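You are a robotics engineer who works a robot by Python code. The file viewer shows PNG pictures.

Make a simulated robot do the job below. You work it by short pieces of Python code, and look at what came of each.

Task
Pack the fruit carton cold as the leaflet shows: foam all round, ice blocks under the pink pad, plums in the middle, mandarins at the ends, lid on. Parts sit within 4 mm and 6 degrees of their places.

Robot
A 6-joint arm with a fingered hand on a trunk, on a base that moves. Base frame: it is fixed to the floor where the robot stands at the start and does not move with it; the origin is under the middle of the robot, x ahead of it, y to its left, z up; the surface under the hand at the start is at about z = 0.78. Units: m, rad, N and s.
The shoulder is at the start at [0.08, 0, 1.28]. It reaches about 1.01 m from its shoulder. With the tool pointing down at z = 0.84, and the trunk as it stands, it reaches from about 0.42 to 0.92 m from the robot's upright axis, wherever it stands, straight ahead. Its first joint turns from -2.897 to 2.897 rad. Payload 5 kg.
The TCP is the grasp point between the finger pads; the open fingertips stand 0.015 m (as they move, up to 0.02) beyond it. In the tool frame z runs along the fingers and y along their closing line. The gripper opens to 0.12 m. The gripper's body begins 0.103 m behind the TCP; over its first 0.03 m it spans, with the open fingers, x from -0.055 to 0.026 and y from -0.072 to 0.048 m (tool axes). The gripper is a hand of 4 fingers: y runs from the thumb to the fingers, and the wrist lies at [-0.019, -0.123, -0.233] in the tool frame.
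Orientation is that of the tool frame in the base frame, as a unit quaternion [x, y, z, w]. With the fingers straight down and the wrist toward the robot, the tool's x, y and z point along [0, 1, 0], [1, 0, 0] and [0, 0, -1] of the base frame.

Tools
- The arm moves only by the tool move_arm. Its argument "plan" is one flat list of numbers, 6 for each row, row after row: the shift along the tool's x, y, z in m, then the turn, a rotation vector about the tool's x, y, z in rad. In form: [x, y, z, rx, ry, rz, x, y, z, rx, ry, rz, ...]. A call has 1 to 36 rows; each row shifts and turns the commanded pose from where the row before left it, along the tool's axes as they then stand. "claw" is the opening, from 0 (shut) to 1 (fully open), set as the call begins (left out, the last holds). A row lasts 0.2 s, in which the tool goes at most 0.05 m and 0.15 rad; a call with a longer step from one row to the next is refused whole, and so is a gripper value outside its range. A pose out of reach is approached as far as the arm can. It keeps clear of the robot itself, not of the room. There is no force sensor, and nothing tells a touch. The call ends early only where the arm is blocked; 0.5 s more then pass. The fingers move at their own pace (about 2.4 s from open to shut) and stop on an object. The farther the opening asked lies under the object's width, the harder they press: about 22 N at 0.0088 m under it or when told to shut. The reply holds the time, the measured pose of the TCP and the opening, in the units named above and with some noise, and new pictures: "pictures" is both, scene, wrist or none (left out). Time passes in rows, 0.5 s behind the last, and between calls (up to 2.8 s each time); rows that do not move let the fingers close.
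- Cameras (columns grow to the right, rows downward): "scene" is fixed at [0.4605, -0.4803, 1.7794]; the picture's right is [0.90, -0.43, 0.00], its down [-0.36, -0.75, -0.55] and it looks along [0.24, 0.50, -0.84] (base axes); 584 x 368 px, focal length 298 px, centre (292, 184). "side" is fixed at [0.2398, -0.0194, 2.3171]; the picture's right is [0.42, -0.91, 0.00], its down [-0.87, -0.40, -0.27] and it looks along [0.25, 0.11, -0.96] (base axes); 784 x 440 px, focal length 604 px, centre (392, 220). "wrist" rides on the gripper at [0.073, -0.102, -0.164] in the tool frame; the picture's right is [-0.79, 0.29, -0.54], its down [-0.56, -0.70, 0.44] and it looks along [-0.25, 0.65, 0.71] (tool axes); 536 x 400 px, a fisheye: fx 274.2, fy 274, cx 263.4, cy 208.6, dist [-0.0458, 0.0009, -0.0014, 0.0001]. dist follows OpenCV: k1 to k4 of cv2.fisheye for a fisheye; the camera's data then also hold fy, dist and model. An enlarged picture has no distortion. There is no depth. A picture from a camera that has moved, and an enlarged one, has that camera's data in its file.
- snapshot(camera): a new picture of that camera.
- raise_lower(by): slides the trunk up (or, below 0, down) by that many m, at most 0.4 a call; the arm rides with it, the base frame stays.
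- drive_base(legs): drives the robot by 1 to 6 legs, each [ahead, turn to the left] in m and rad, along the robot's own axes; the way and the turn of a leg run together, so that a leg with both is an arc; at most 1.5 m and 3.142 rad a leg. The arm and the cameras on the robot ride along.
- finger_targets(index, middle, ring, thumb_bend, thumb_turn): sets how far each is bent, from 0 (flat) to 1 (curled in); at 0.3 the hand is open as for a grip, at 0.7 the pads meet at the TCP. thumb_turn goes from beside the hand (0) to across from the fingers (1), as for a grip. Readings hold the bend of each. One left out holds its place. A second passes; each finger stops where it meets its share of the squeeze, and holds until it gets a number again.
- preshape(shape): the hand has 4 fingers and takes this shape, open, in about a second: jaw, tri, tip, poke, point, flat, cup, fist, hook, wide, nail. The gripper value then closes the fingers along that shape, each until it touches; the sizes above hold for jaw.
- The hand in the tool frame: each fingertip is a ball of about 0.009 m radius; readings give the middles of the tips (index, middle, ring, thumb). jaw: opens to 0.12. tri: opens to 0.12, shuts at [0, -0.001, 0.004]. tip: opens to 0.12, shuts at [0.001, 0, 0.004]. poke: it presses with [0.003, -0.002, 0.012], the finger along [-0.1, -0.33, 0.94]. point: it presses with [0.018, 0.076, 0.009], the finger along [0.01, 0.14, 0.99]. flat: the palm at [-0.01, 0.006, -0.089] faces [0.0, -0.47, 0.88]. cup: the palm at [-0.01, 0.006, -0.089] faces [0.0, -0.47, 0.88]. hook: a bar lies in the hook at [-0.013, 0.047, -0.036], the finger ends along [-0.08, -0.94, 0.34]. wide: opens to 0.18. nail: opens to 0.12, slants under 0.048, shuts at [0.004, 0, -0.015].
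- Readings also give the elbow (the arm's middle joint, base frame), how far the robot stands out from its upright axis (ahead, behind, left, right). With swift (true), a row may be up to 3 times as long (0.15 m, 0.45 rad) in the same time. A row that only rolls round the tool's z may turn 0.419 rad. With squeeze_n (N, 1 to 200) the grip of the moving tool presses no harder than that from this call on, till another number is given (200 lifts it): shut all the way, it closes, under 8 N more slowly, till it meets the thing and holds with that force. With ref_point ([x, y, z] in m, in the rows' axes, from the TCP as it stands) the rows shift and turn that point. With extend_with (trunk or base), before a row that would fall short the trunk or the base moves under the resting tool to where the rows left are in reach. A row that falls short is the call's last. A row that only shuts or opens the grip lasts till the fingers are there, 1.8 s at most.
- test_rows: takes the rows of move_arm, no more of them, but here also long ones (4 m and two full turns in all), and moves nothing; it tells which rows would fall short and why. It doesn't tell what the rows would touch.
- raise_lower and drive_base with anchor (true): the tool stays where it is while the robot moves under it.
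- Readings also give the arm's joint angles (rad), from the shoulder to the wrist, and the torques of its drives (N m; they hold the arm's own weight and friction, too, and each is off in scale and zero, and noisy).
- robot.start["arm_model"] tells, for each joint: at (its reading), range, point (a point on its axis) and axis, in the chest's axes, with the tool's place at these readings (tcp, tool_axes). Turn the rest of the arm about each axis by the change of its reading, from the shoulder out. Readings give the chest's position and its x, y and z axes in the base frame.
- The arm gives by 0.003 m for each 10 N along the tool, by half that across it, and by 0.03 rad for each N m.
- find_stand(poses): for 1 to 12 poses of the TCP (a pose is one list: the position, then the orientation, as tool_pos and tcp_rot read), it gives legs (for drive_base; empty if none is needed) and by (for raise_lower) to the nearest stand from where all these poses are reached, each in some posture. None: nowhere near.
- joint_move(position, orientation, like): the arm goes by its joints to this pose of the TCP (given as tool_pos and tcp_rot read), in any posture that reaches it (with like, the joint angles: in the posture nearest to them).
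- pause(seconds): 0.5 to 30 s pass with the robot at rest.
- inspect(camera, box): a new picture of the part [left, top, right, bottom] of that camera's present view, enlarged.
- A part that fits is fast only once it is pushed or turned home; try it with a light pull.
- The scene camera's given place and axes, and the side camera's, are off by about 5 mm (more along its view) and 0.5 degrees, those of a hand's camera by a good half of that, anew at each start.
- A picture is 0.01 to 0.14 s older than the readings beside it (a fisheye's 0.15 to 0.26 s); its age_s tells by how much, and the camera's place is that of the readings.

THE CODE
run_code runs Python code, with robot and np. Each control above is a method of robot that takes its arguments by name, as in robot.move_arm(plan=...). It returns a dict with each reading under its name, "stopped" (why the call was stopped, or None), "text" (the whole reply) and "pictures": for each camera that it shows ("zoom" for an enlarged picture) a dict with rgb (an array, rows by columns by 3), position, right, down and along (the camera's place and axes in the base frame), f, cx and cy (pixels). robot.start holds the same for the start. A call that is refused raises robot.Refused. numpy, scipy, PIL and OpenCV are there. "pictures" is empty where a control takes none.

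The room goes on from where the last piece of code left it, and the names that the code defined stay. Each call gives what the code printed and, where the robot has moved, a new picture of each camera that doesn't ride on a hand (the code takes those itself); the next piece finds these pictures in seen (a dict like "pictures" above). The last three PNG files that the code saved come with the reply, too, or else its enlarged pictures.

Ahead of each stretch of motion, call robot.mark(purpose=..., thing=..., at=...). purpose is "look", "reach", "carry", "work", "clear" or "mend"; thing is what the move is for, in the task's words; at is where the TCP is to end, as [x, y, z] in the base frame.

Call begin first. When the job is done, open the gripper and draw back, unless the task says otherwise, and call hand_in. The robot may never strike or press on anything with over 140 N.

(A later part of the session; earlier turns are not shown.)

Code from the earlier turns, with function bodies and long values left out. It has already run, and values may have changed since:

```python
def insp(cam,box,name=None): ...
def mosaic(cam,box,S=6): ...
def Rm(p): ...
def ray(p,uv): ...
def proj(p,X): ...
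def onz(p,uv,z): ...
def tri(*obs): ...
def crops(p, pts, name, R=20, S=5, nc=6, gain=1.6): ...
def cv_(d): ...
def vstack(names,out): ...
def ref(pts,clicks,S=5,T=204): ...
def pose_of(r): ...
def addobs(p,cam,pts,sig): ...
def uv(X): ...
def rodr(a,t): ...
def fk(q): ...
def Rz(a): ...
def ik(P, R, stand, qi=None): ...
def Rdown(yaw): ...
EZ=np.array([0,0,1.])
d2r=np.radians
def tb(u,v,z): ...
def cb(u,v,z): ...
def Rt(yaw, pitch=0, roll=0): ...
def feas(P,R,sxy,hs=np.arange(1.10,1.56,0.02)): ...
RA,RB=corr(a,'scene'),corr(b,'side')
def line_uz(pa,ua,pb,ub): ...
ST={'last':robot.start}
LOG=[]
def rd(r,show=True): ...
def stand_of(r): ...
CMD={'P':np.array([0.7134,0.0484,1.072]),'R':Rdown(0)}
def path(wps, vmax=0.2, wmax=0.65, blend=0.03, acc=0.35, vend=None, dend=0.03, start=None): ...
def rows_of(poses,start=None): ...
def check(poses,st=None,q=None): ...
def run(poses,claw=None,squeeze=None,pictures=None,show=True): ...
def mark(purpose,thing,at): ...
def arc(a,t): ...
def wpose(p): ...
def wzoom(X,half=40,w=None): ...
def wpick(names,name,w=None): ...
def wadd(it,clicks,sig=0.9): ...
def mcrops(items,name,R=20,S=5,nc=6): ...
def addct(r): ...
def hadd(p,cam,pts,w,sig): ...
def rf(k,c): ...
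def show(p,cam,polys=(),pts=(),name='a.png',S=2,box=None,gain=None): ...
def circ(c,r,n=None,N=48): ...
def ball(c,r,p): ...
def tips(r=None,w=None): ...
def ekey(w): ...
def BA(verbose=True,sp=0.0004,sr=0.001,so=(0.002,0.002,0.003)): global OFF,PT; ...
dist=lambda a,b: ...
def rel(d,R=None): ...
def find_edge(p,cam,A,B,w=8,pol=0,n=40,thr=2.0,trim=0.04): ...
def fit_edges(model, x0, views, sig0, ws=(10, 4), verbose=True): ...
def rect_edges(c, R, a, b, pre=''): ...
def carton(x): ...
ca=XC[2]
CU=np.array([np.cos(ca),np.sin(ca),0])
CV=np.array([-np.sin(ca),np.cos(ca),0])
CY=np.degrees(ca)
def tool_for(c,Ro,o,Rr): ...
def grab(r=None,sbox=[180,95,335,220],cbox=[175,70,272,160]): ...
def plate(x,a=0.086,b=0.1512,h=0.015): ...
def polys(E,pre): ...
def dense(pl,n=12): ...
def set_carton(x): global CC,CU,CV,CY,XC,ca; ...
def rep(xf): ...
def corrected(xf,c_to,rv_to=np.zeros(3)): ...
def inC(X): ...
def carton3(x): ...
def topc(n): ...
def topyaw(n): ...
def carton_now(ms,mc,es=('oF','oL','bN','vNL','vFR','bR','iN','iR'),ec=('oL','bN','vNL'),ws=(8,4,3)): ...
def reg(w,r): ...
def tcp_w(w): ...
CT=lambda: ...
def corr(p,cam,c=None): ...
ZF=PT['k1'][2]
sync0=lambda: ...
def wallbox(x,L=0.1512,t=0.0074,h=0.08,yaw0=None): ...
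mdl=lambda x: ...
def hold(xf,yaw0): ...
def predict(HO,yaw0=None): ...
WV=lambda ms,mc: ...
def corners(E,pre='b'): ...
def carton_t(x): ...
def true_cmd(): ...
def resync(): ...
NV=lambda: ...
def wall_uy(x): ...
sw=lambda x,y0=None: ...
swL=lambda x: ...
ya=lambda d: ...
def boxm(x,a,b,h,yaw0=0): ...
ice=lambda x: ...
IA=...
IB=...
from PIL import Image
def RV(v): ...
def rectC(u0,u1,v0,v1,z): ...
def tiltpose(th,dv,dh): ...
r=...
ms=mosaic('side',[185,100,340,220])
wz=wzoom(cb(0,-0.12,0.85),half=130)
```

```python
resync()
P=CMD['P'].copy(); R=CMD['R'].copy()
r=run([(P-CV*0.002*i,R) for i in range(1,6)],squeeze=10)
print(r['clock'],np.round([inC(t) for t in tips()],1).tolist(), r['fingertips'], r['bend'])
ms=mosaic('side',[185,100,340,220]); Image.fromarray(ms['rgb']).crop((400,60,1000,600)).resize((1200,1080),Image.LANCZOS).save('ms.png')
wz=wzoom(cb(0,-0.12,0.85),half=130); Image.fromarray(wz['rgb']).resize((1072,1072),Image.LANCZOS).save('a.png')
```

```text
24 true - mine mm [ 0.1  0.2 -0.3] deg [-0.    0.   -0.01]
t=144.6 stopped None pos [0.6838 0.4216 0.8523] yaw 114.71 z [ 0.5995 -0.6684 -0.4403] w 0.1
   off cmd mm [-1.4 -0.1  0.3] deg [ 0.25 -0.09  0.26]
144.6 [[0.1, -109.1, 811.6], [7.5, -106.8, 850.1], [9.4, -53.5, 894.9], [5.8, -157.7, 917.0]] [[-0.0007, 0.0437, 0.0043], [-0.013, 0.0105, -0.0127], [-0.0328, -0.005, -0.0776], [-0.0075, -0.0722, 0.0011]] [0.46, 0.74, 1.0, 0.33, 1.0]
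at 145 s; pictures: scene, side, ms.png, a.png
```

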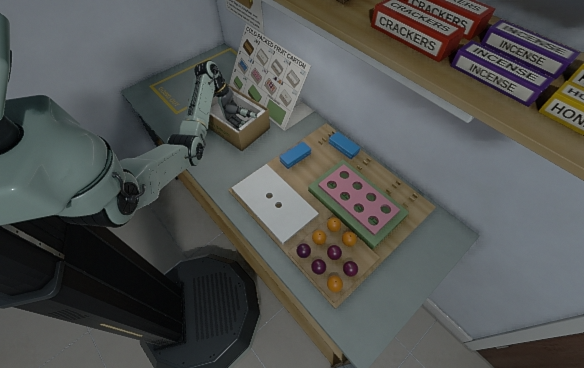

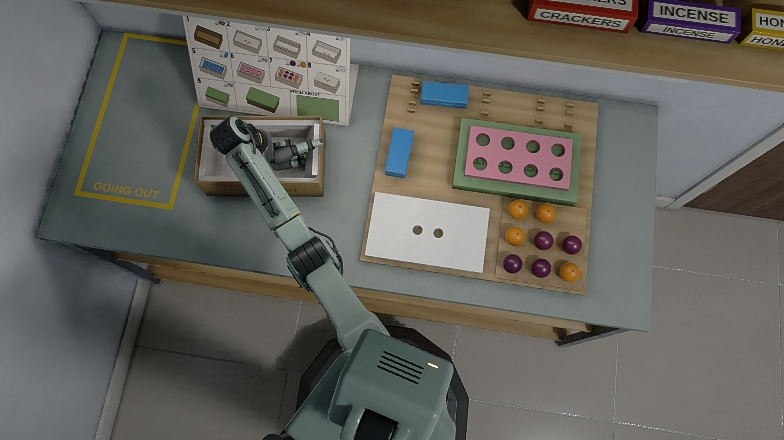

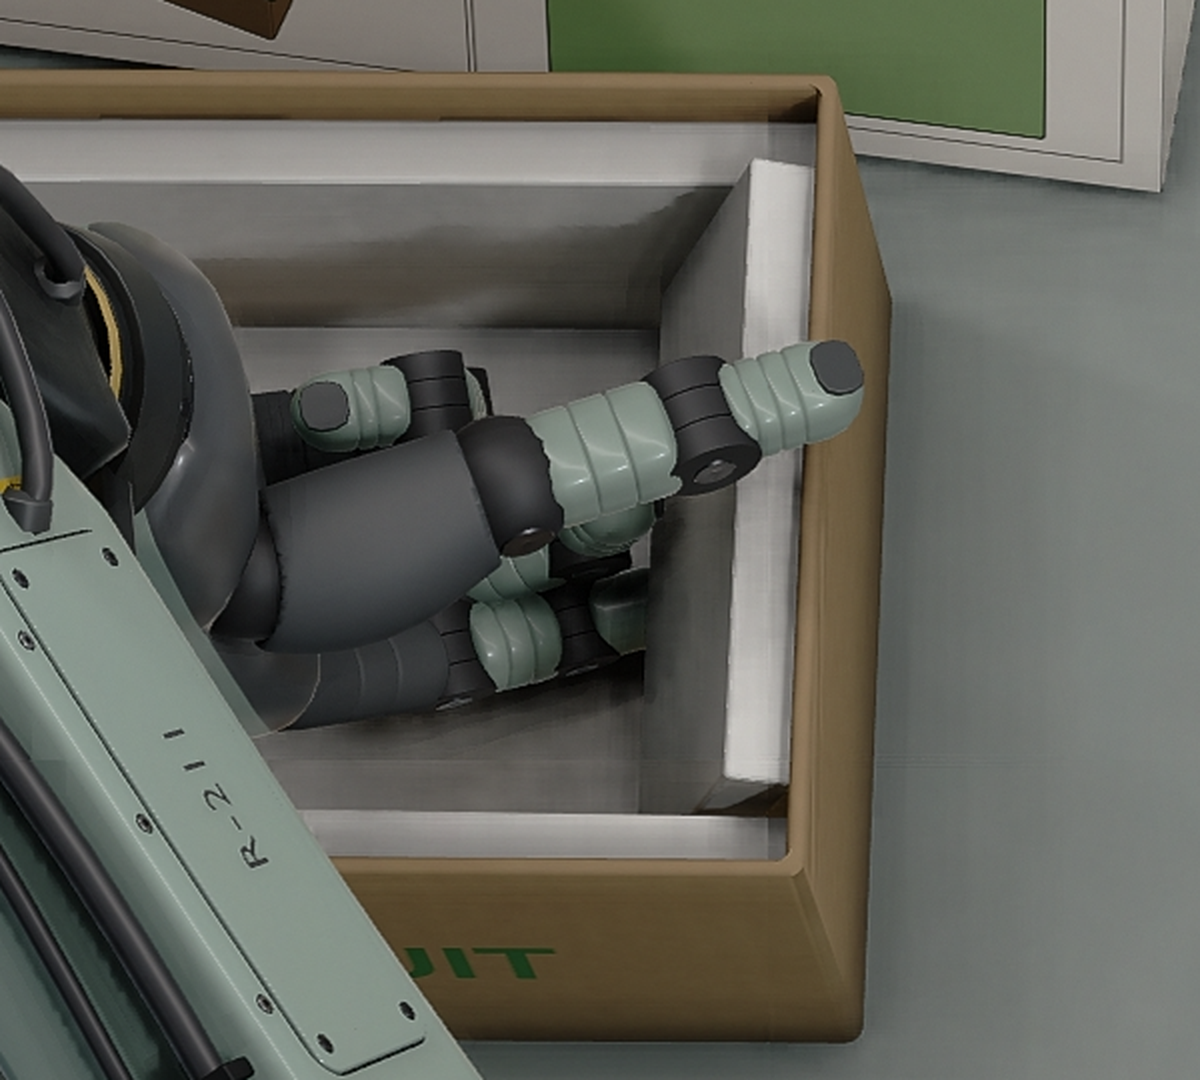

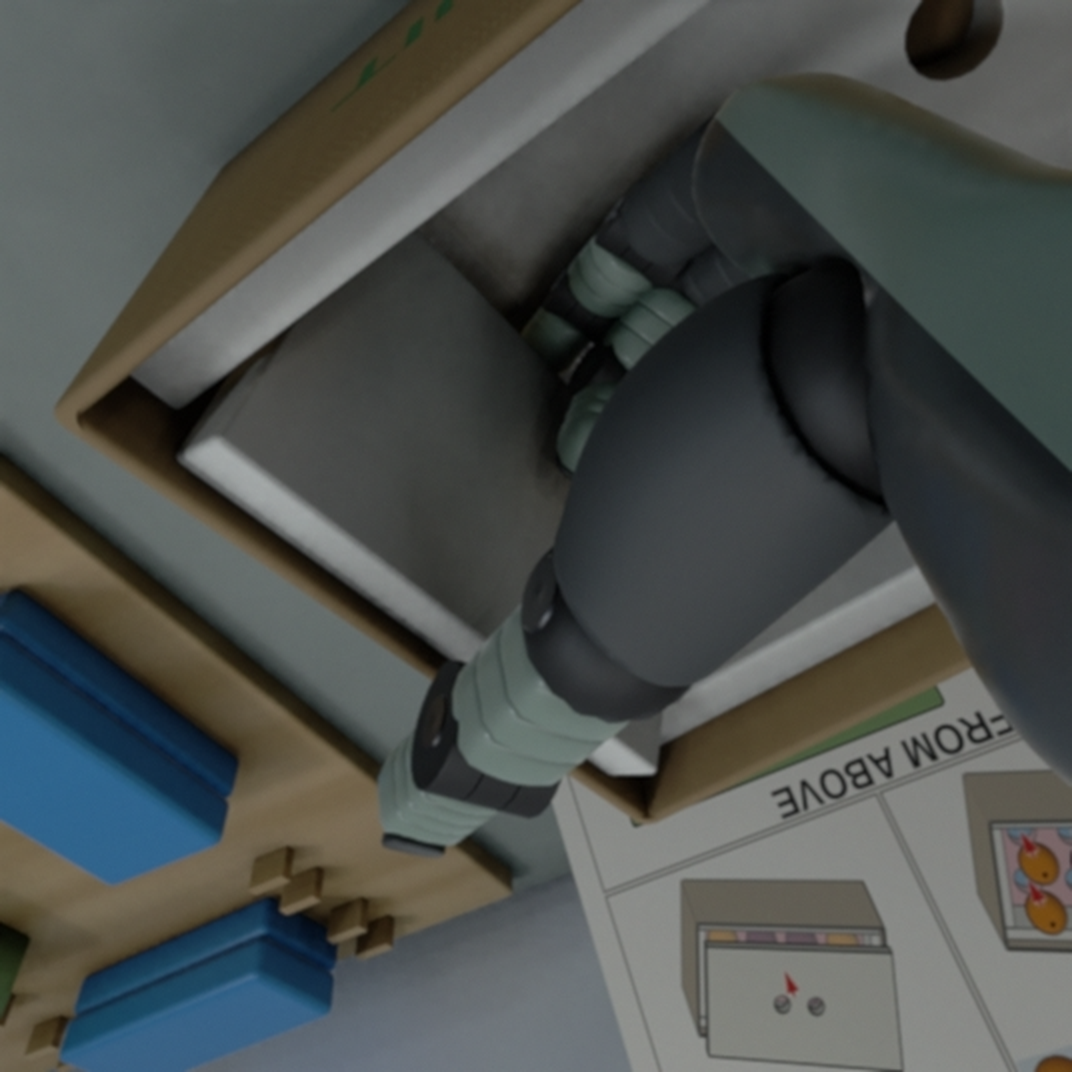

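```python
for i in range(3):
    r=robot.pause(seconds=1.5); ST['last']=r; LOG.append(r)
    print(r['clock'],np.round([inC(t) for t in tips()[:2]],1).tolist(), r['fingertips'][1], r['bend'])
    if r['fingertips'][1][2]>0.000: break
def look():
    global ms,wz
    ms=mosaic('side',[185,100,340,220]); Image.fromarray(ms['rgb']).crop((400,60,1000,600)).resize((1200,1080),Image.LANCZOS).save('ms.png')
    wz=wzoom(cb(0,-0.12,0.85),half=130); Image.fromarray(wz['rgb']).resize((1072,1072),Image.LANCZOS).save('a.png')
look()
```

```text
146.1 [[0.2, -109.0, 811.7], [11.0, -111.3, 842.1]] [-0.0143, 0.0156, -0.0043] [0.46, 0.7, 1.0, 0.33, 1.0]
147.6 [[0.2, -109.0, 811.7], [12.4, -114.1, 833.8]] [-0.014, 0.0217, 0.0022] [0.46, 0.62, 1.0, 0.33, 1.0]
at 148 s; pictures: scene, side, ms.png, a.png
```

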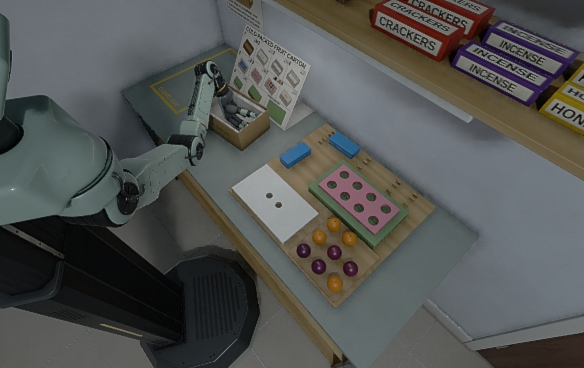

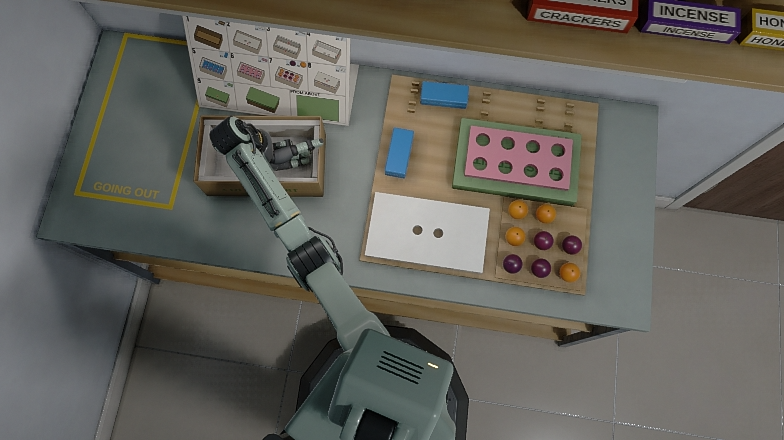

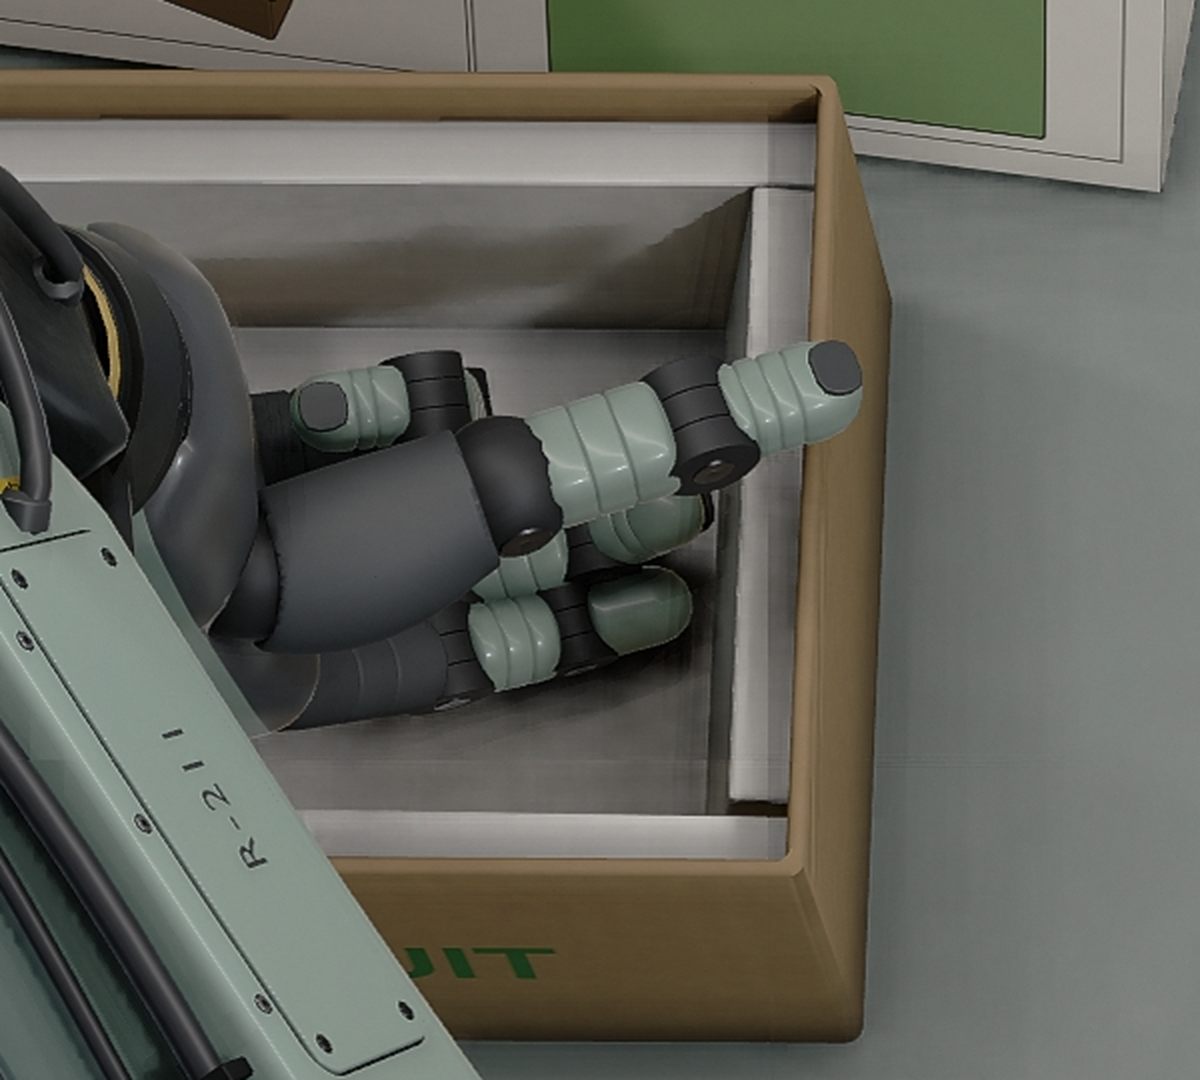

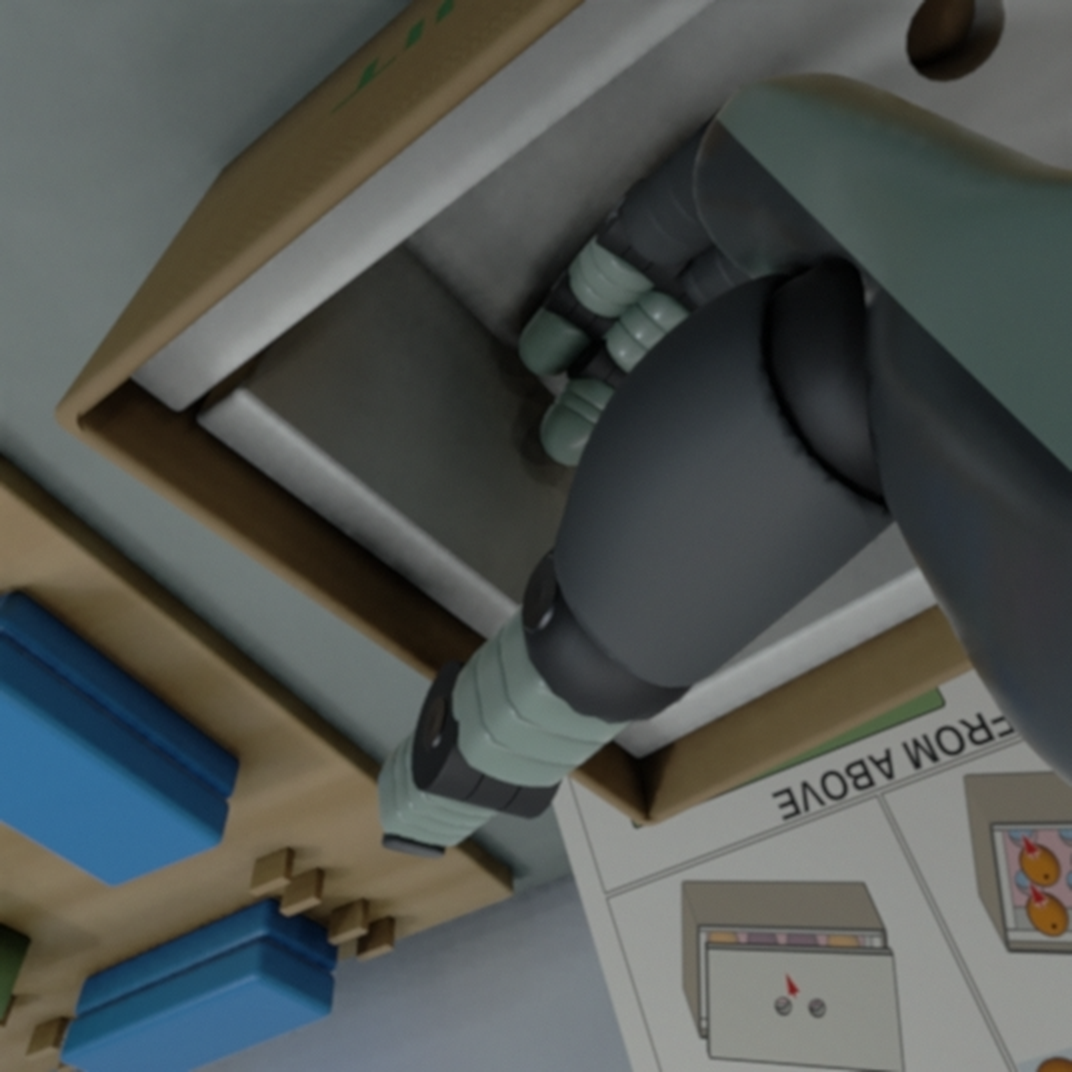

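```python
resync()
P=CMD['P'].copy(); R=CMD['R'].copy()
T=tips(); vm=inC(T[1])[1]; print(vm)
d=(vm-(-127.8))/1000
r=run([(P-CV*d*s-EZ*0.003*min(1,2*s),R) for s in (0.15,0.35,0.55,0.75,0.9,1.0)])
print(r['clock'],np.round([inC(t) for t in tips()],1).tolist(), r['fingertips'], r['bend'])
look()
```

```text
24 true - mine mm [-0.1 -0.1 -0.3] deg [0.01 0.   0.  ]
-114.10004307393669
t=149.3 stopped None pos [0.6912 0.4106 0.8494] yaw 114.47 z [ 0.5983 -0.6691 -0.4409] w 0.0995
   off cmd mm [0.5 1.5 0.7] deg [ 0.32 -0.12  0.14]
149.3 [[-0.1, -123.7, 809.4], [14.9, -128.9, 827.8], [11.6, -66.7, 892.1], [7.8, -170.8, 914.0]] [[0.0019, 0.0424, 0.0047], [-0.0136, 0.0237, 0.005], [-0.0328, -0.005, -0.0776], [-0.0075, -0.0722, 0.0011]] [0.47, 0.6, 1.0, 0.33, 1.0]
at 149 s; pictures: scene, side, ms.png, a.png
```

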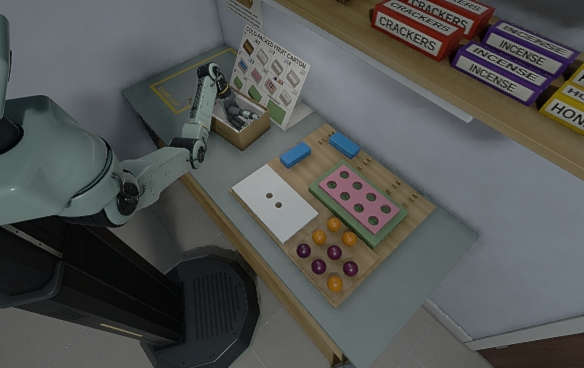

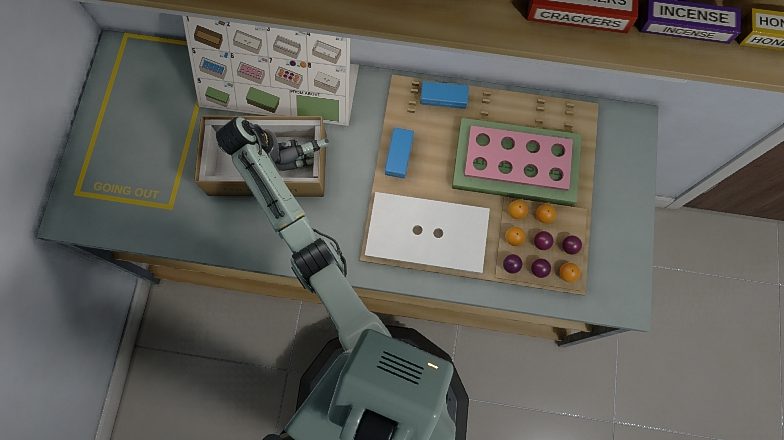

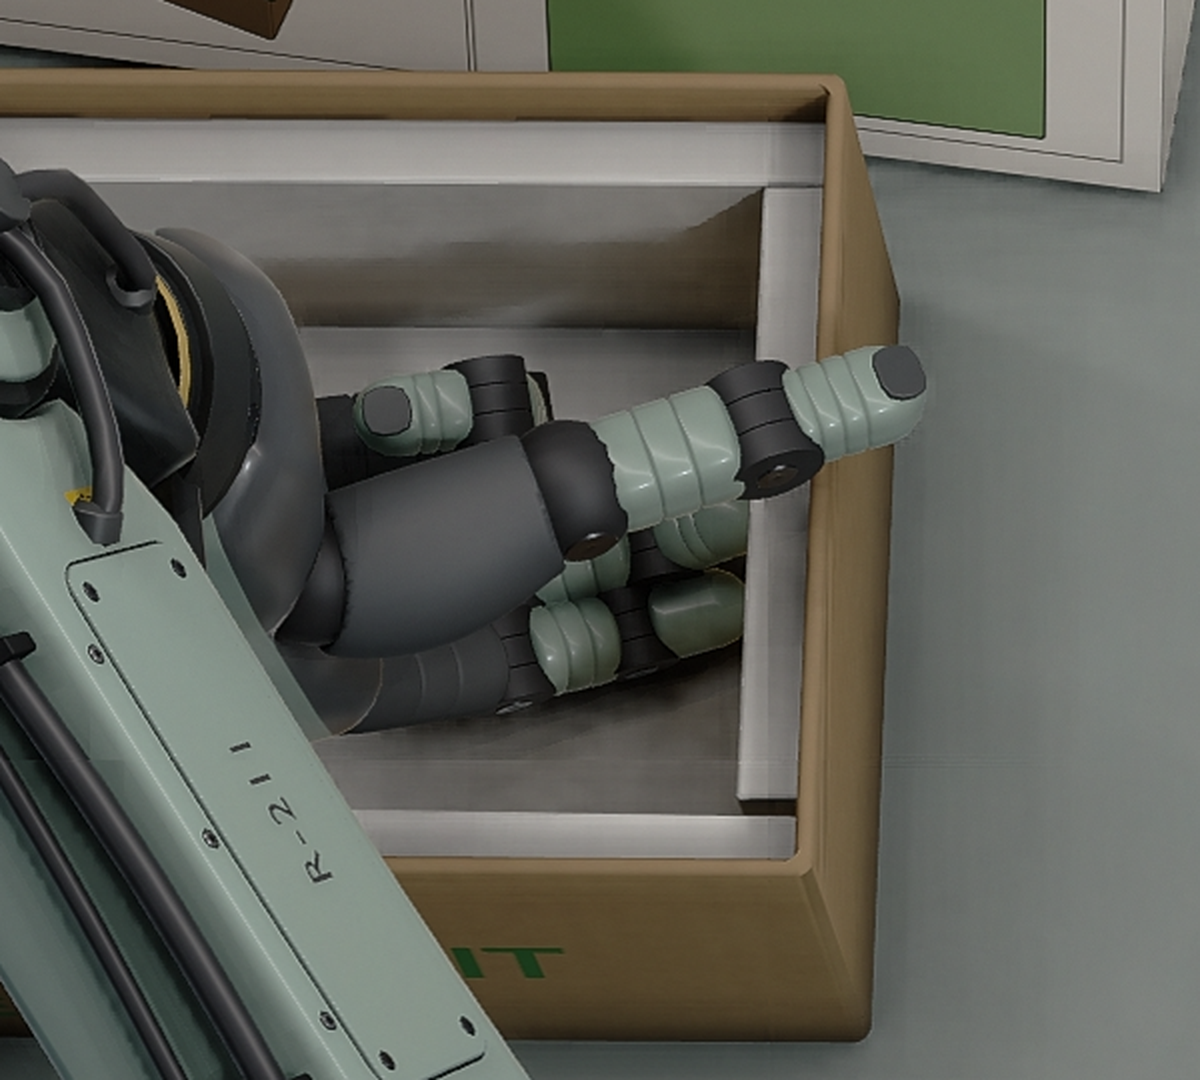

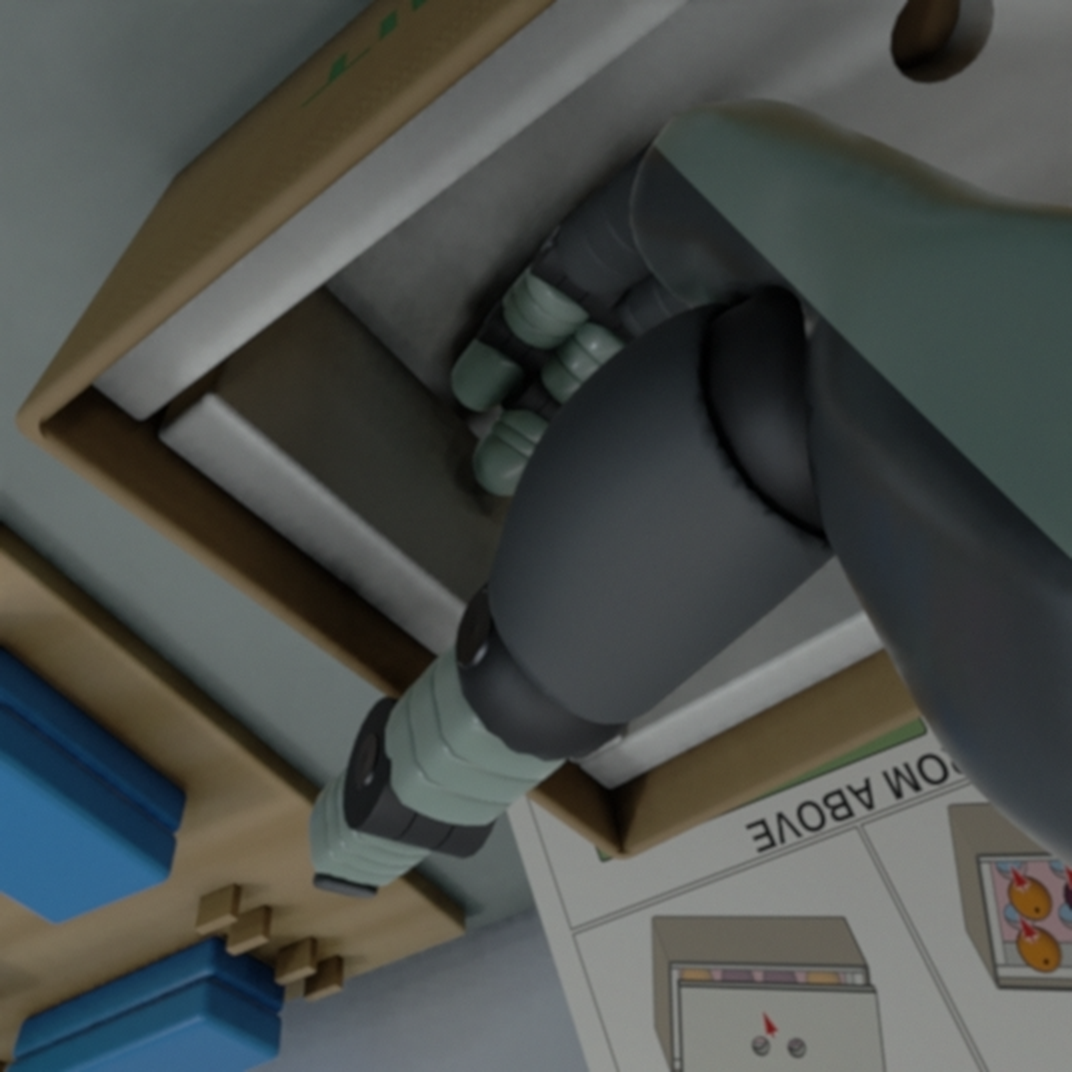

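```python
mc=mosaic('scene',[178,70,275,160])
out=carton_now(ms,mc,es=('oF','oL','bN','vNL','vFR','bR','iN','iR'),ec=('oL','bN','vNL')); yL=ca+np.pi/2
print(IA,IB)
mi=mosaic('side',[370,65,500,190])
EA=ice(IA); EB=ice(IB); print(EA.keys())
show(mi,'side',polys=[dense(np.array(e)) for e in list(EA.values())+list(EB.values())],name='a.png',S=1)
st=stand_of(ST['last'])
for nm,P,R in [('A',np.r_[IA[:2],0.822],Rt(104.35)),('A2',np.r_[IA[:2],0.804],Rt(104.35)),('Aup',np.r_[IA[:2],0.94],Rt(104.35)),('B',np.r_[IB[:2],0.804],Rt(18.6)),('Bup',np.r_[IB[:2],0.93],Rt(18.6)),
   ('EL',cb(0,0.066,0.813),Rt(CY+90)),('ELh',cb(0,0.06,0.93),Rt(CY+90)),('EL2',cb(0,0.09,0.82),Rt(CY+90,-20)),('ER',cb(0,-0.066,0.813),Rt(CY+90)),('ERh',cb(0,-0.06,0.93),Rt(CY+90)),('ER2',cb(0,-0.09,0.82),Rt(CY+90,20)),('rim',cb(0,-0.16,0.935),Rt(CY+90))]:
    q,e,el,wr=ik(P,R,st)
    print(nm,feas(P,R,st[:3]),np.round(q,2),round(e,4),'elbow',np.round(uv(el),3))
```

```text
si:oF(n33 0.4/0.4) si:oL(n39 2.7/0.1) si:bN(n28 0.8/0.3) si:vNL(n38 0.7/0.7) si:vFR(n40 0.1/0.1) si:bR(n36 1.3/0.3) si:iN(n28 -0.3/0.3) si:iR(n35 -0.3/1.1) sc:oL(n16 -0.9/1.3) sc:bN(n34 0.5/0.3) sc:vNL(n24 0.3/1.3)
carton moved mm [ 0.35 -2.  ] deg -0.01
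[0.8054 0.2215 0.8235 0.2504 0.063  0.0274 0.0166] [1.0136 0.1819 0.8236 0.3245 0.0266 0.0636 0.0173]
dict_keys(['tF', 'tR', 'tN', 'tL', 'bF', 'bR', 'bN', 'bL', 'vFL', 'vFR', 'vNR', 'vNL'])
A (np.float64(1.2), np.float64(1.46)) [-0.43  0.71  0.    1.21  0.68 -1.86 -1.37] 0.0 elbow [ 0.519 -0.114  0.975]
A2 (np.float64(1.2), np.float64(1.44)) [-0.43  0.7   0.    1.18  0.67 -1.83 -1.4 ] 0.0 elbow [ 0.516 -0.114  0.972]
Aup (np.float64(1.32), np.float64(1.54)) [-0.43  0.82  0.    1.35  0.75 -2.01 -1.19] 0.0202 elbow [ 0.55  -0.116  1.011]
B (np.float64(1.1), np.float64(1.34)) [-0.43  0.87  0.    0.85  0.06 -1.07 -0.1 ] 0.0 elbow [ 0.561 -0.113  1.026]
Bup (np.float64(1.1), np.float64(1.48)) [-0.43  0.95  0.    1.06  0.06 -1.37 -0.08] 0.0 elbow [ 0.579 -0.114  1.054]
EL (np.float64(1.1), np.float64(1.36)) [-1.08  0.87  0.    0.87  0.58 -1.45 -1.11] 0.0 elbow [0.503 0.093 1.027]
ELh (np.float64(1.1), np.float64(1.48)) [-1.07  0.94  0.    1.07  0.58 -1.68 -0.96] 0.0 elbow [0.517 0.099 1.052]
EL2 (np.float64(1.1), np.float64(1.34)) [-1.02  0.79  0.    0.88  0.94 -1.31 -1.27] 0.0 elbow [0.498 0.064 1.001]
ER (np.float64(1.1), np.float64(1.44)) [-0.89  0.72  0.    1.17  0.62 -1.67 -1.18] 0.0 elbow [0.498 0.021 0.978]
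ERh (np.float64(1.2), np.float64(1.54)) [-0.9   0.83  0.    1.31  0.65 -1.87 -1.02] 0.0 elbow [0.523 0.036 1.013]
ER2 (np.float64(1.18), np.float64(1.44)) [-0.99  0.8   0.    1.12  0.29 -1.8  -1.14] 0.0 elbow [0.504 0.057 1.003]
rim (np.float64(1.28), np.float64(1.54)) [-0.75  0.79  0.    1.41  0.72 -2.   -1.09] 0.0 elbow [ 0.531 -0.015  1.001]
at 149 s; pictures: a.png
```

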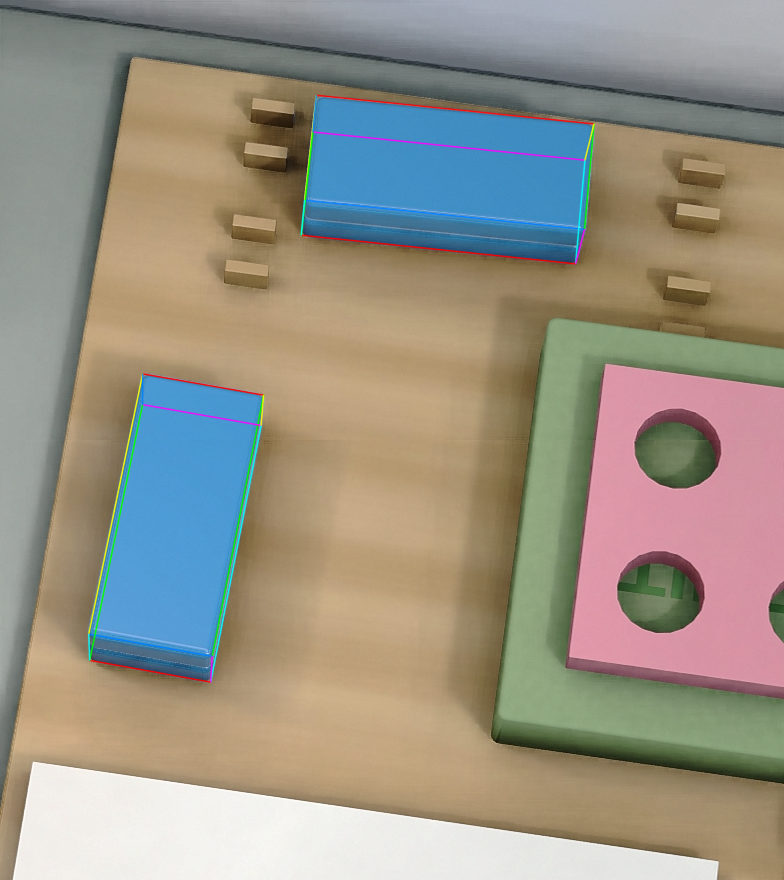

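```python
resync()
R0_=CMD['R'].copy(); P0_=CMD['P'].copy()
ti=np.array([0.001,0.043,0.005]); I0=P0_+R0_@ti
def byidx(v,h,th,u=0.0):
    R=RV(CU*d2r(63-th))@R0_
    return (cb(u,v,ZF+h)-R@ti,R)
print(inC(I0))
wps=[byidx(-0.110,0.020,63),byidx(-0.100,0.075,52),byidx(-0.110,0.130,32)]
ps=path(wps,vmax=0.14,wmax=0.6,blend=0.012)
check(ps)
for P,R in ps: print([np.round(inC(P+R@np.array(t))).tolist() for t in ST['last']['fingertips']])
mark('clear','right short foam wall',ps[-1][0])
r=run(ps)
r=robot.preshape(shape='tri'); rd(r)
print(r['bend'],np.round([inC(t) for t in tips()],1).tolist())
```

```text
24 true - mine mm [ 0.3  0.5 -0.3] deg [-0.   -0.02  0.  ]
[  -0.1528 -122.4555  807.8459]
rows 8 max err 0.0389 min elbow bend 1.03 min j6 -2.01 elbow z min 1.01 max dq 0.11
[[-1.0, -117.0, 812.0], [14.0, -123.0, 831.0], [11.0, -60.0, 895.0], [7.0, -164.0, 917.0]]
[[-1.0, -108.0, 828.0], [14.0, -114.0, 846.0], [11.0, -54.0, 912.0], [7.0, -159.0, 931.0]]
[[-1.0, -104.0, 854.0], [14.0, -111.0, 871.0], [11.0, -57.0, 943.0], [7.0, -163.0, 952.0]]
[[-1.0, -101.0, 878.0], [14.0, -111.0, 894.0], [11.0, -64.0, 971.0], [7.0, -171.0, 969.0]]
[[-1.0, -104.0, 894.0], [14.0, -115.0, 910.0], [11.0, -77.0, 991.0], [7.0, -183.0, 978.0]]
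[[-1.0, -107.0, 911.0], [14.0, -120.0, 925.0], [11.0, -90.0, 1010.0], [7.0, -194.0, 986.0]]
[[-1.0, -110.0, 923.0], [14.0, -123.0, 936.0], [11.0, -100.0, 1023.0], [7.0, -202.0, 991.0]]
[[-1.0, -110.0, 927.0], [14.0, -124.0, 940.0], [11.0, -104.0, 1027.0], [7.0, -205.0, 993.0]]
t=150.5 stopped None pos [0.6845 0.4218 0.9108] yaw 114.76 z [ 0.5529 -0.5657 -0.6117] w 0.1001
   off cmd mm [ -9.3  17.9 -43. ] deg [-16.79  -8.02   0.23]
t=151.4 stopped None pos [0.6843 0.4212 0.9107] yaw 114.78 z [ 0.5535 -0.5672 -0.6098] w 0.1125
[0.32, 0.31, 0.96, 0.34, 0.98] [[-10.8, -88.4, 854.2], [10.6, -83.3, 857.5], [12.5, -73.1, 964.0], [-2.1, -169.5, 962.9]]
at 152 s; pictures: scene, side
```

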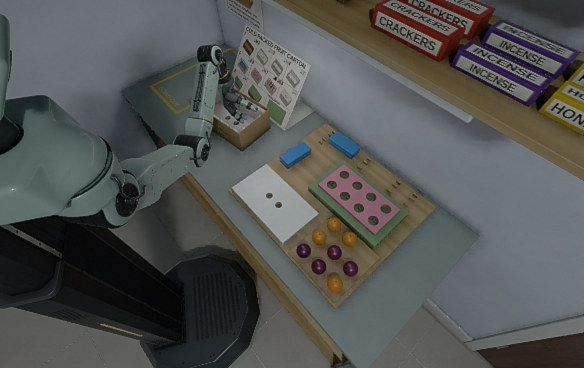

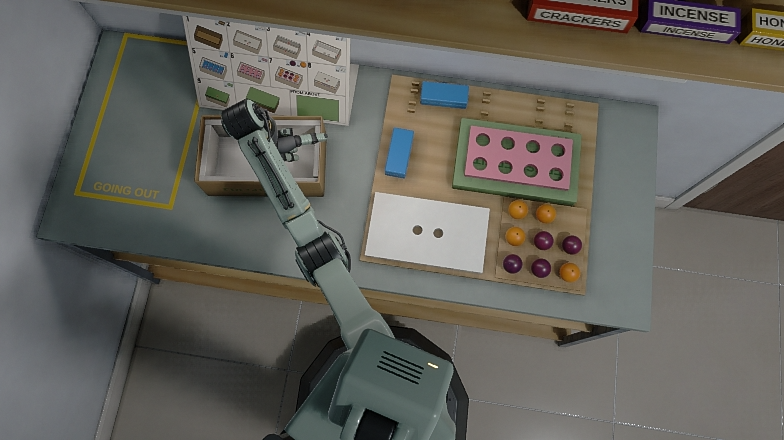

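```python
print(LOG[-2]['text'][:600])
mark('clear','right short foam wall',np.array(ST['last']['tool_pos'])+EZ*0.06)
r=robot.raise_lower(by=0.06); rd(r)
CMD['P'],CMD['R']=pose_of(r)
resync()
print(r['chest position'],np.round([inC(t) for t in tips()],1).tolist())
def chk(ps,tol=5e-4):
    st=stand_of(ST['last']); q=np.array(ST['last']['joint angles']); worst=0; j6=0; eb=9; ez=9
    for P,R in ps:
        q,e,el,wr=ik(P,R,st,q); worst=max(worst,e); j6=max(j6,abs(q[5])); eb=min(eb,q[3]); ez=min(ez,el[2])
    print('rows',len(ps),'err %.4f j6 %.2f elbow bend %.2f elbow z %.2f'%(worst,j6,eb,ez))
    assert worst<tol and j6<1.995, 'out of reach'
RA=Rt(104.35); GA=np.r_[IA[:2],0.822]
def byidx2(v,h,th,roll):
    R=RV(-CU*d2r(th))@Rt(CY+90,0,roll)
    return (cb(0,v,ZF+h)-R@np.array([0,0.06,0.005]),R)
wps=[byidx2(-0.135,0.125,25,-15),byidx2(-0.20,0.122,5,-10),(GA+EZ*0.06,RA),(GA,RA)]
ps=path(wps,vmax=0.2,wmax=0.7,blend=0.03,vend=0.04,dend=0.02)
for P,R in ps: print([np.round(inC(P+R@np.array(t))).tolist() for t in ST['last']['fingertips']])
chk(ps)
```

```text
Traceback (most recent call last):
  File "code108", line 1, in <module>
    print(LOG[-2]['text'][:600])
          ~~~~~~~^^^^^^^^
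KeyError: 'text'
at 152 s; pictures: none, as the robot has not moved
```

```python
mark('clear','right short foam wall',np.array(ST['last']['tool_pos'])+EZ*0.06)
r=robot.raise_lower(by=0.06); rd(r)
CMD['P'],CMD['R']=pose_of(r)
resync()
print(r['chest position'],np.round([inC(t) for t in tips()],1).tolist())
def chk(ps,tol=5e-4):
    st=stand_of(ST['last']); q=np.array(ST['last']['joint angles']); worst=0; j6=0; eb=9; ez=9
    for P,R in ps:
        q,e,el,wr=ik(P,R,st,q); worst=max(worst,e); j6=max(j6,abs(q[5])); eb=min(eb,q[3]); ez=min(ez,el[2])
    print('rows',len(ps),'err %.4f j6 %.2f elbow bend %.2f elbow z %.2f'%(worst,j6,eb,ez))
    assert worst<tol and j6<1.995, 'out of reach'
RA=Rt(104.35); GA=np.r_[IA[:2],0.822]
def byidx2(v,h,th,roll):
    R=RV(-CU*d2r(th))@Rt(CY+90,0,roll)
    return (cb(0,v,ZF+h)-R@np.array([0,0.06,0.005]),R)
wps=[byidx2(-0.135,0.125,25,-15),byidx2(-0.20,0.122,5,-10),(GA+EZ*0.06,RA),(GA,RA)]
ps=path(wps,vmax=0.2,wmax=0.7,blend=0.03,vend=0.04,dend=0.02)
for P,R in ps: print([np.round(inC(P+R@np.array(t))).tolist() for t in ST['last']['fingertips']])
chk(ps)
```

```text
t=153.0 stopped None pos [0.6843 0.4212 0.9702] yaw 114.78 z [ 0.5535 -0.5672 -0.6098] w 0.1143
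24 true - mine mm [0.2 0.2 0.9] deg [ 0.09  0.2  -0.26]
[0.1664, -0.0173, 1.32] [[-10.5, -85.9, 912.1], [10.2, -81.6, 916.2], [12.9, -73.5, 1021.9], [-1.1, -168.9, 1022.1]]
[[-10.0, -88.0, 913.0], [11.0, -84.0, 917.0], [14.0, -79.0, 1023.0], [-1.0, -174.0, 1021.0]]
[[-10.0, -94.0, 913.0], [11.0, -90.0, 917.0], [14.0, -92.0, 1023.0], [-1.0, -187.0, 1014.0]]
[[-10.0, -104.0, 913.0], [11.0, -101.0, 918.0], [14.0, -115.0, 1023.0], [-1.0, -208.0, 1003.0]]
[[-10.0, -117.0, 914.0], [11.0, -114.0, 919.0], [14.0, -142.0, 1022.0], [-1.0, -232.0, 990.0]]
[[-10.0, -133.0, 915.0], [11.0, -131.0, 921.0], [15.0, -172.0, 1018.0], [-1.0, -257.0, 975.0]]
[[-10.0, -155.0, 916.0], [11.0, -154.0, 921.0], [17.0, -207.0, 1012.0], [-0.0, -286.0, 959.0]]
[[-10.0, -179.0, 916.0], [11.0, -179.0, 920.0], [20.0, -244.0, 1004.0], [-0.0, -315.0, 941.0]]
[[-2.0, -212.0, 908.0], [19.0, -213.0, 911.0], [29.0, -285.0, 988.0], [2.0, -349.0, 921.0]]
[[10.0, -244.0, 895.0], [32.0, -247.0, 897.0], [41.0, -322.0, 971.0], [7.0, -382.0, 903.0]]
[[23.0, -275.0, 879.0], [44.0, -279.0, 879.0], [52.0, -357.0, 950.0], [11.0, -413.0, 883.0]]
[[27.0, -286.0, 854.0], [48.0, -290.0, 854.0], [56.0, -370.0, 924.0], [12.0, -423.0, 857.0]]
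[[27.0, -286.0, 839.0], [48.0, -291.0, 839.0], [56.0, -370.0, 909.0], [12.0, -424.0, 841.0]]
[[27.0, -286.0, 831.0], [48.0, -291.0, 831.0], [56.0, -370.0, 901.0], [12.0, -424.0, 834.0]]
[[27.0, -286.0, 823.0], [48.0, -291.0, 824.0], [56.0, -370.0, 893.0], [12.0, -424.0, 826.0]]
[[27.0, -286.0, 817.0], [48.0, -291.0, 818.0], [56.0, -370.0, 887.0], [12.0, -424.0, 820.0]]
rows 15 err 0.0046 j6 2.01 elbow bend 1.09 elbow z 1.01
Traceback (most recent call last):
  File "code109", line 19, in <module>
    chk(ps)
    ~~~^^^^
  File "code109", line 11, in chk
    assert worst<tol and j6<1.995, 'out of reach'
           ^^^^^^^^^^^^^^^^^^^^^^
AssertionError: out of reach
at 153 s; pictures: scene, side
```

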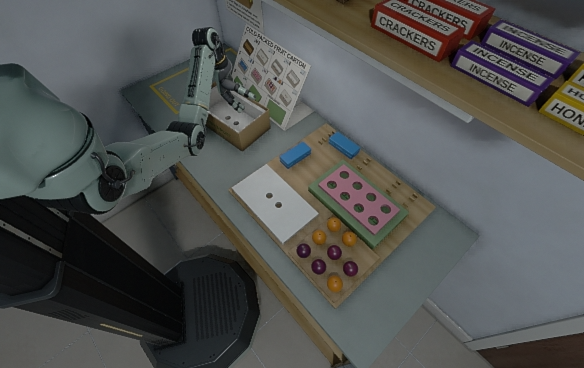

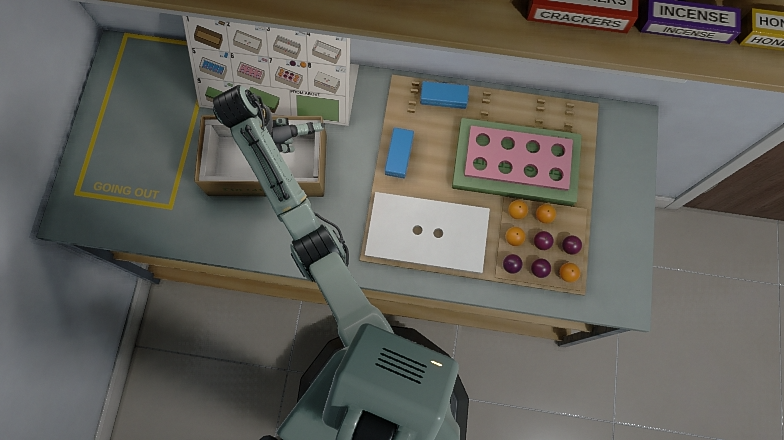

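```python
wps=[byidx2(-0.135,0.128,27,-24),byidx2(-0.20,0.125,5,-14),(GA+EZ*0.055,RA),(GA,RA)]
ps=path(wps,vmax=0.2,wmax=0.7,blend=0.03,vend=0.04,dend=0.02)
chk(ps)
print(min(min(inC(P+R@np.array(t))[2] for t in ST['last']['fingertips']) for P,R in ps[:7]))
mark('reach','first ice block',GA)
r=run(ps,claw=0.59,squeeze=12,pictures='wrist')
T=tips(); print(np.round(T,4))
wz=wzoom(GA,half=110)
show(wz,'wrist',polys=[dense(np.array(EA[k])) for k in ('tF','tR','tN','tL')]+[ball(t,0.009,wz) for t in T[[0,1,3]]],name='a.png',S=2)
```

```text
rows 15 err 0.0007 j6 2.01 elbow bend 1.09 elbow z 1.00
Traceback (most recent call last):
  File "code110", line 3, in <module>
    chk(ps)
    ~~~^^^^
  File "code109", line 11, in chk
    assert worst<tol and j6<1.995, 'out of reach'
           ^^^^^^^^^^^^^^^^^^^^^^
AssertionError: out of reach
at 153 s; pictures: none, as the robot has not moved
```

```python
def j6s(ps):
    st=stand_of(ST['last']); q=np.array(ST['last']['joint angles']); out=[]
    for P,R in ps:
        q,e,el,wr=ik(P,R,st,q); out.append(round(q[5],3))
    return out
print(ST['last']['joint angles']); print(j6s(ps))
wps=[byidx2(-0.105,0.120,40,-25),byidx2(-0.145,0.124,22,-28),byidx2(-0.21,0.123,2,-16),(GA+EZ*0.055,RA),(GA,RA)]
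ps=path(wps,vmax=0.2,wmax=0.7,blend=0.03,vend=0.04,dend=0.02)
print(j6s(ps))
print([round(min(inC(P+R@np.array(t))[2] for t in ST['last']['fingertips'])) for P,R in ps])
```

```text
[-1.175, 0.827, 0.0, 1.276, -0.332, -2.009, -1.37]
[np.float64(-2.007), np.float64(-2.006), np.float64(-1.993), np.float64(-1.964), np.float64(-1.941), np.float64(-1.937), np.float64(-1.928), np.float64(-1.913), np.float64(-1.895), np.float64(-1.867), np.float64(-1.821), np.float64(-1.787), np.float64(-1.77), np.float64(-1.754), np.float64(-1.741)]
[np.float64(-2.005), np.float64(-1.99), np.float64(-1.959), np.float64(-1.926), np.float64(-1.894), np.float64(-1.873), np.float64(-1.878), np.float64(-1.882), np.float64(-1.884), np.float64(-1.878), np.float64(-1.859), np.float64(-1.816), np.float64(-1.785), np.float64(-1.769), np.float64(-1.754), np.float64(-1.741)]
[913, 911, 909, 909, 911, 913, 914, 916, 910, 895, 877, 854, 838, 831, 823, 817]
at 153 s; pictures: none, as the robot has not moved
```

```python
mark('reach','first ice block',GA)
r=run(ps,claw=0.59,squeeze=12,pictures='wrist')
T=tips(); print(np.round(T,4))
wz=wzoom(GA,half=110)
show(wz,'wrist',polys=[dense(np.array(EA[k])) for k in ('tF','tR','tN','tL')]+[ball(t,0.009,wz) for t in T[[0,1,3]]],name='a.png',S=2)
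ms=mosaic('side',[185,100,340,220]); Image.fromarray(ms['rgb']).crop((0,0,1000,640)).save('ms.png')
```

```text
t=156.6 stopped None pos [0.8062 0.2205 0.8213] yaw 104.59 z [ 0.0045 -0.0035 -1.    ] w 0.0714
   off cmd mm [ 0.8 -1.  -0.7] deg [-0.2  -0.26  0.24]
[[0.7849 0.2607 0.8169]
 [0.8054 0.267  0.8171]
 [0.8403 0.2217 0.8872]
 [0.817  0.1768 0.8173]]
at 157 s; pictures: scene, side, a.png, ms.png
```

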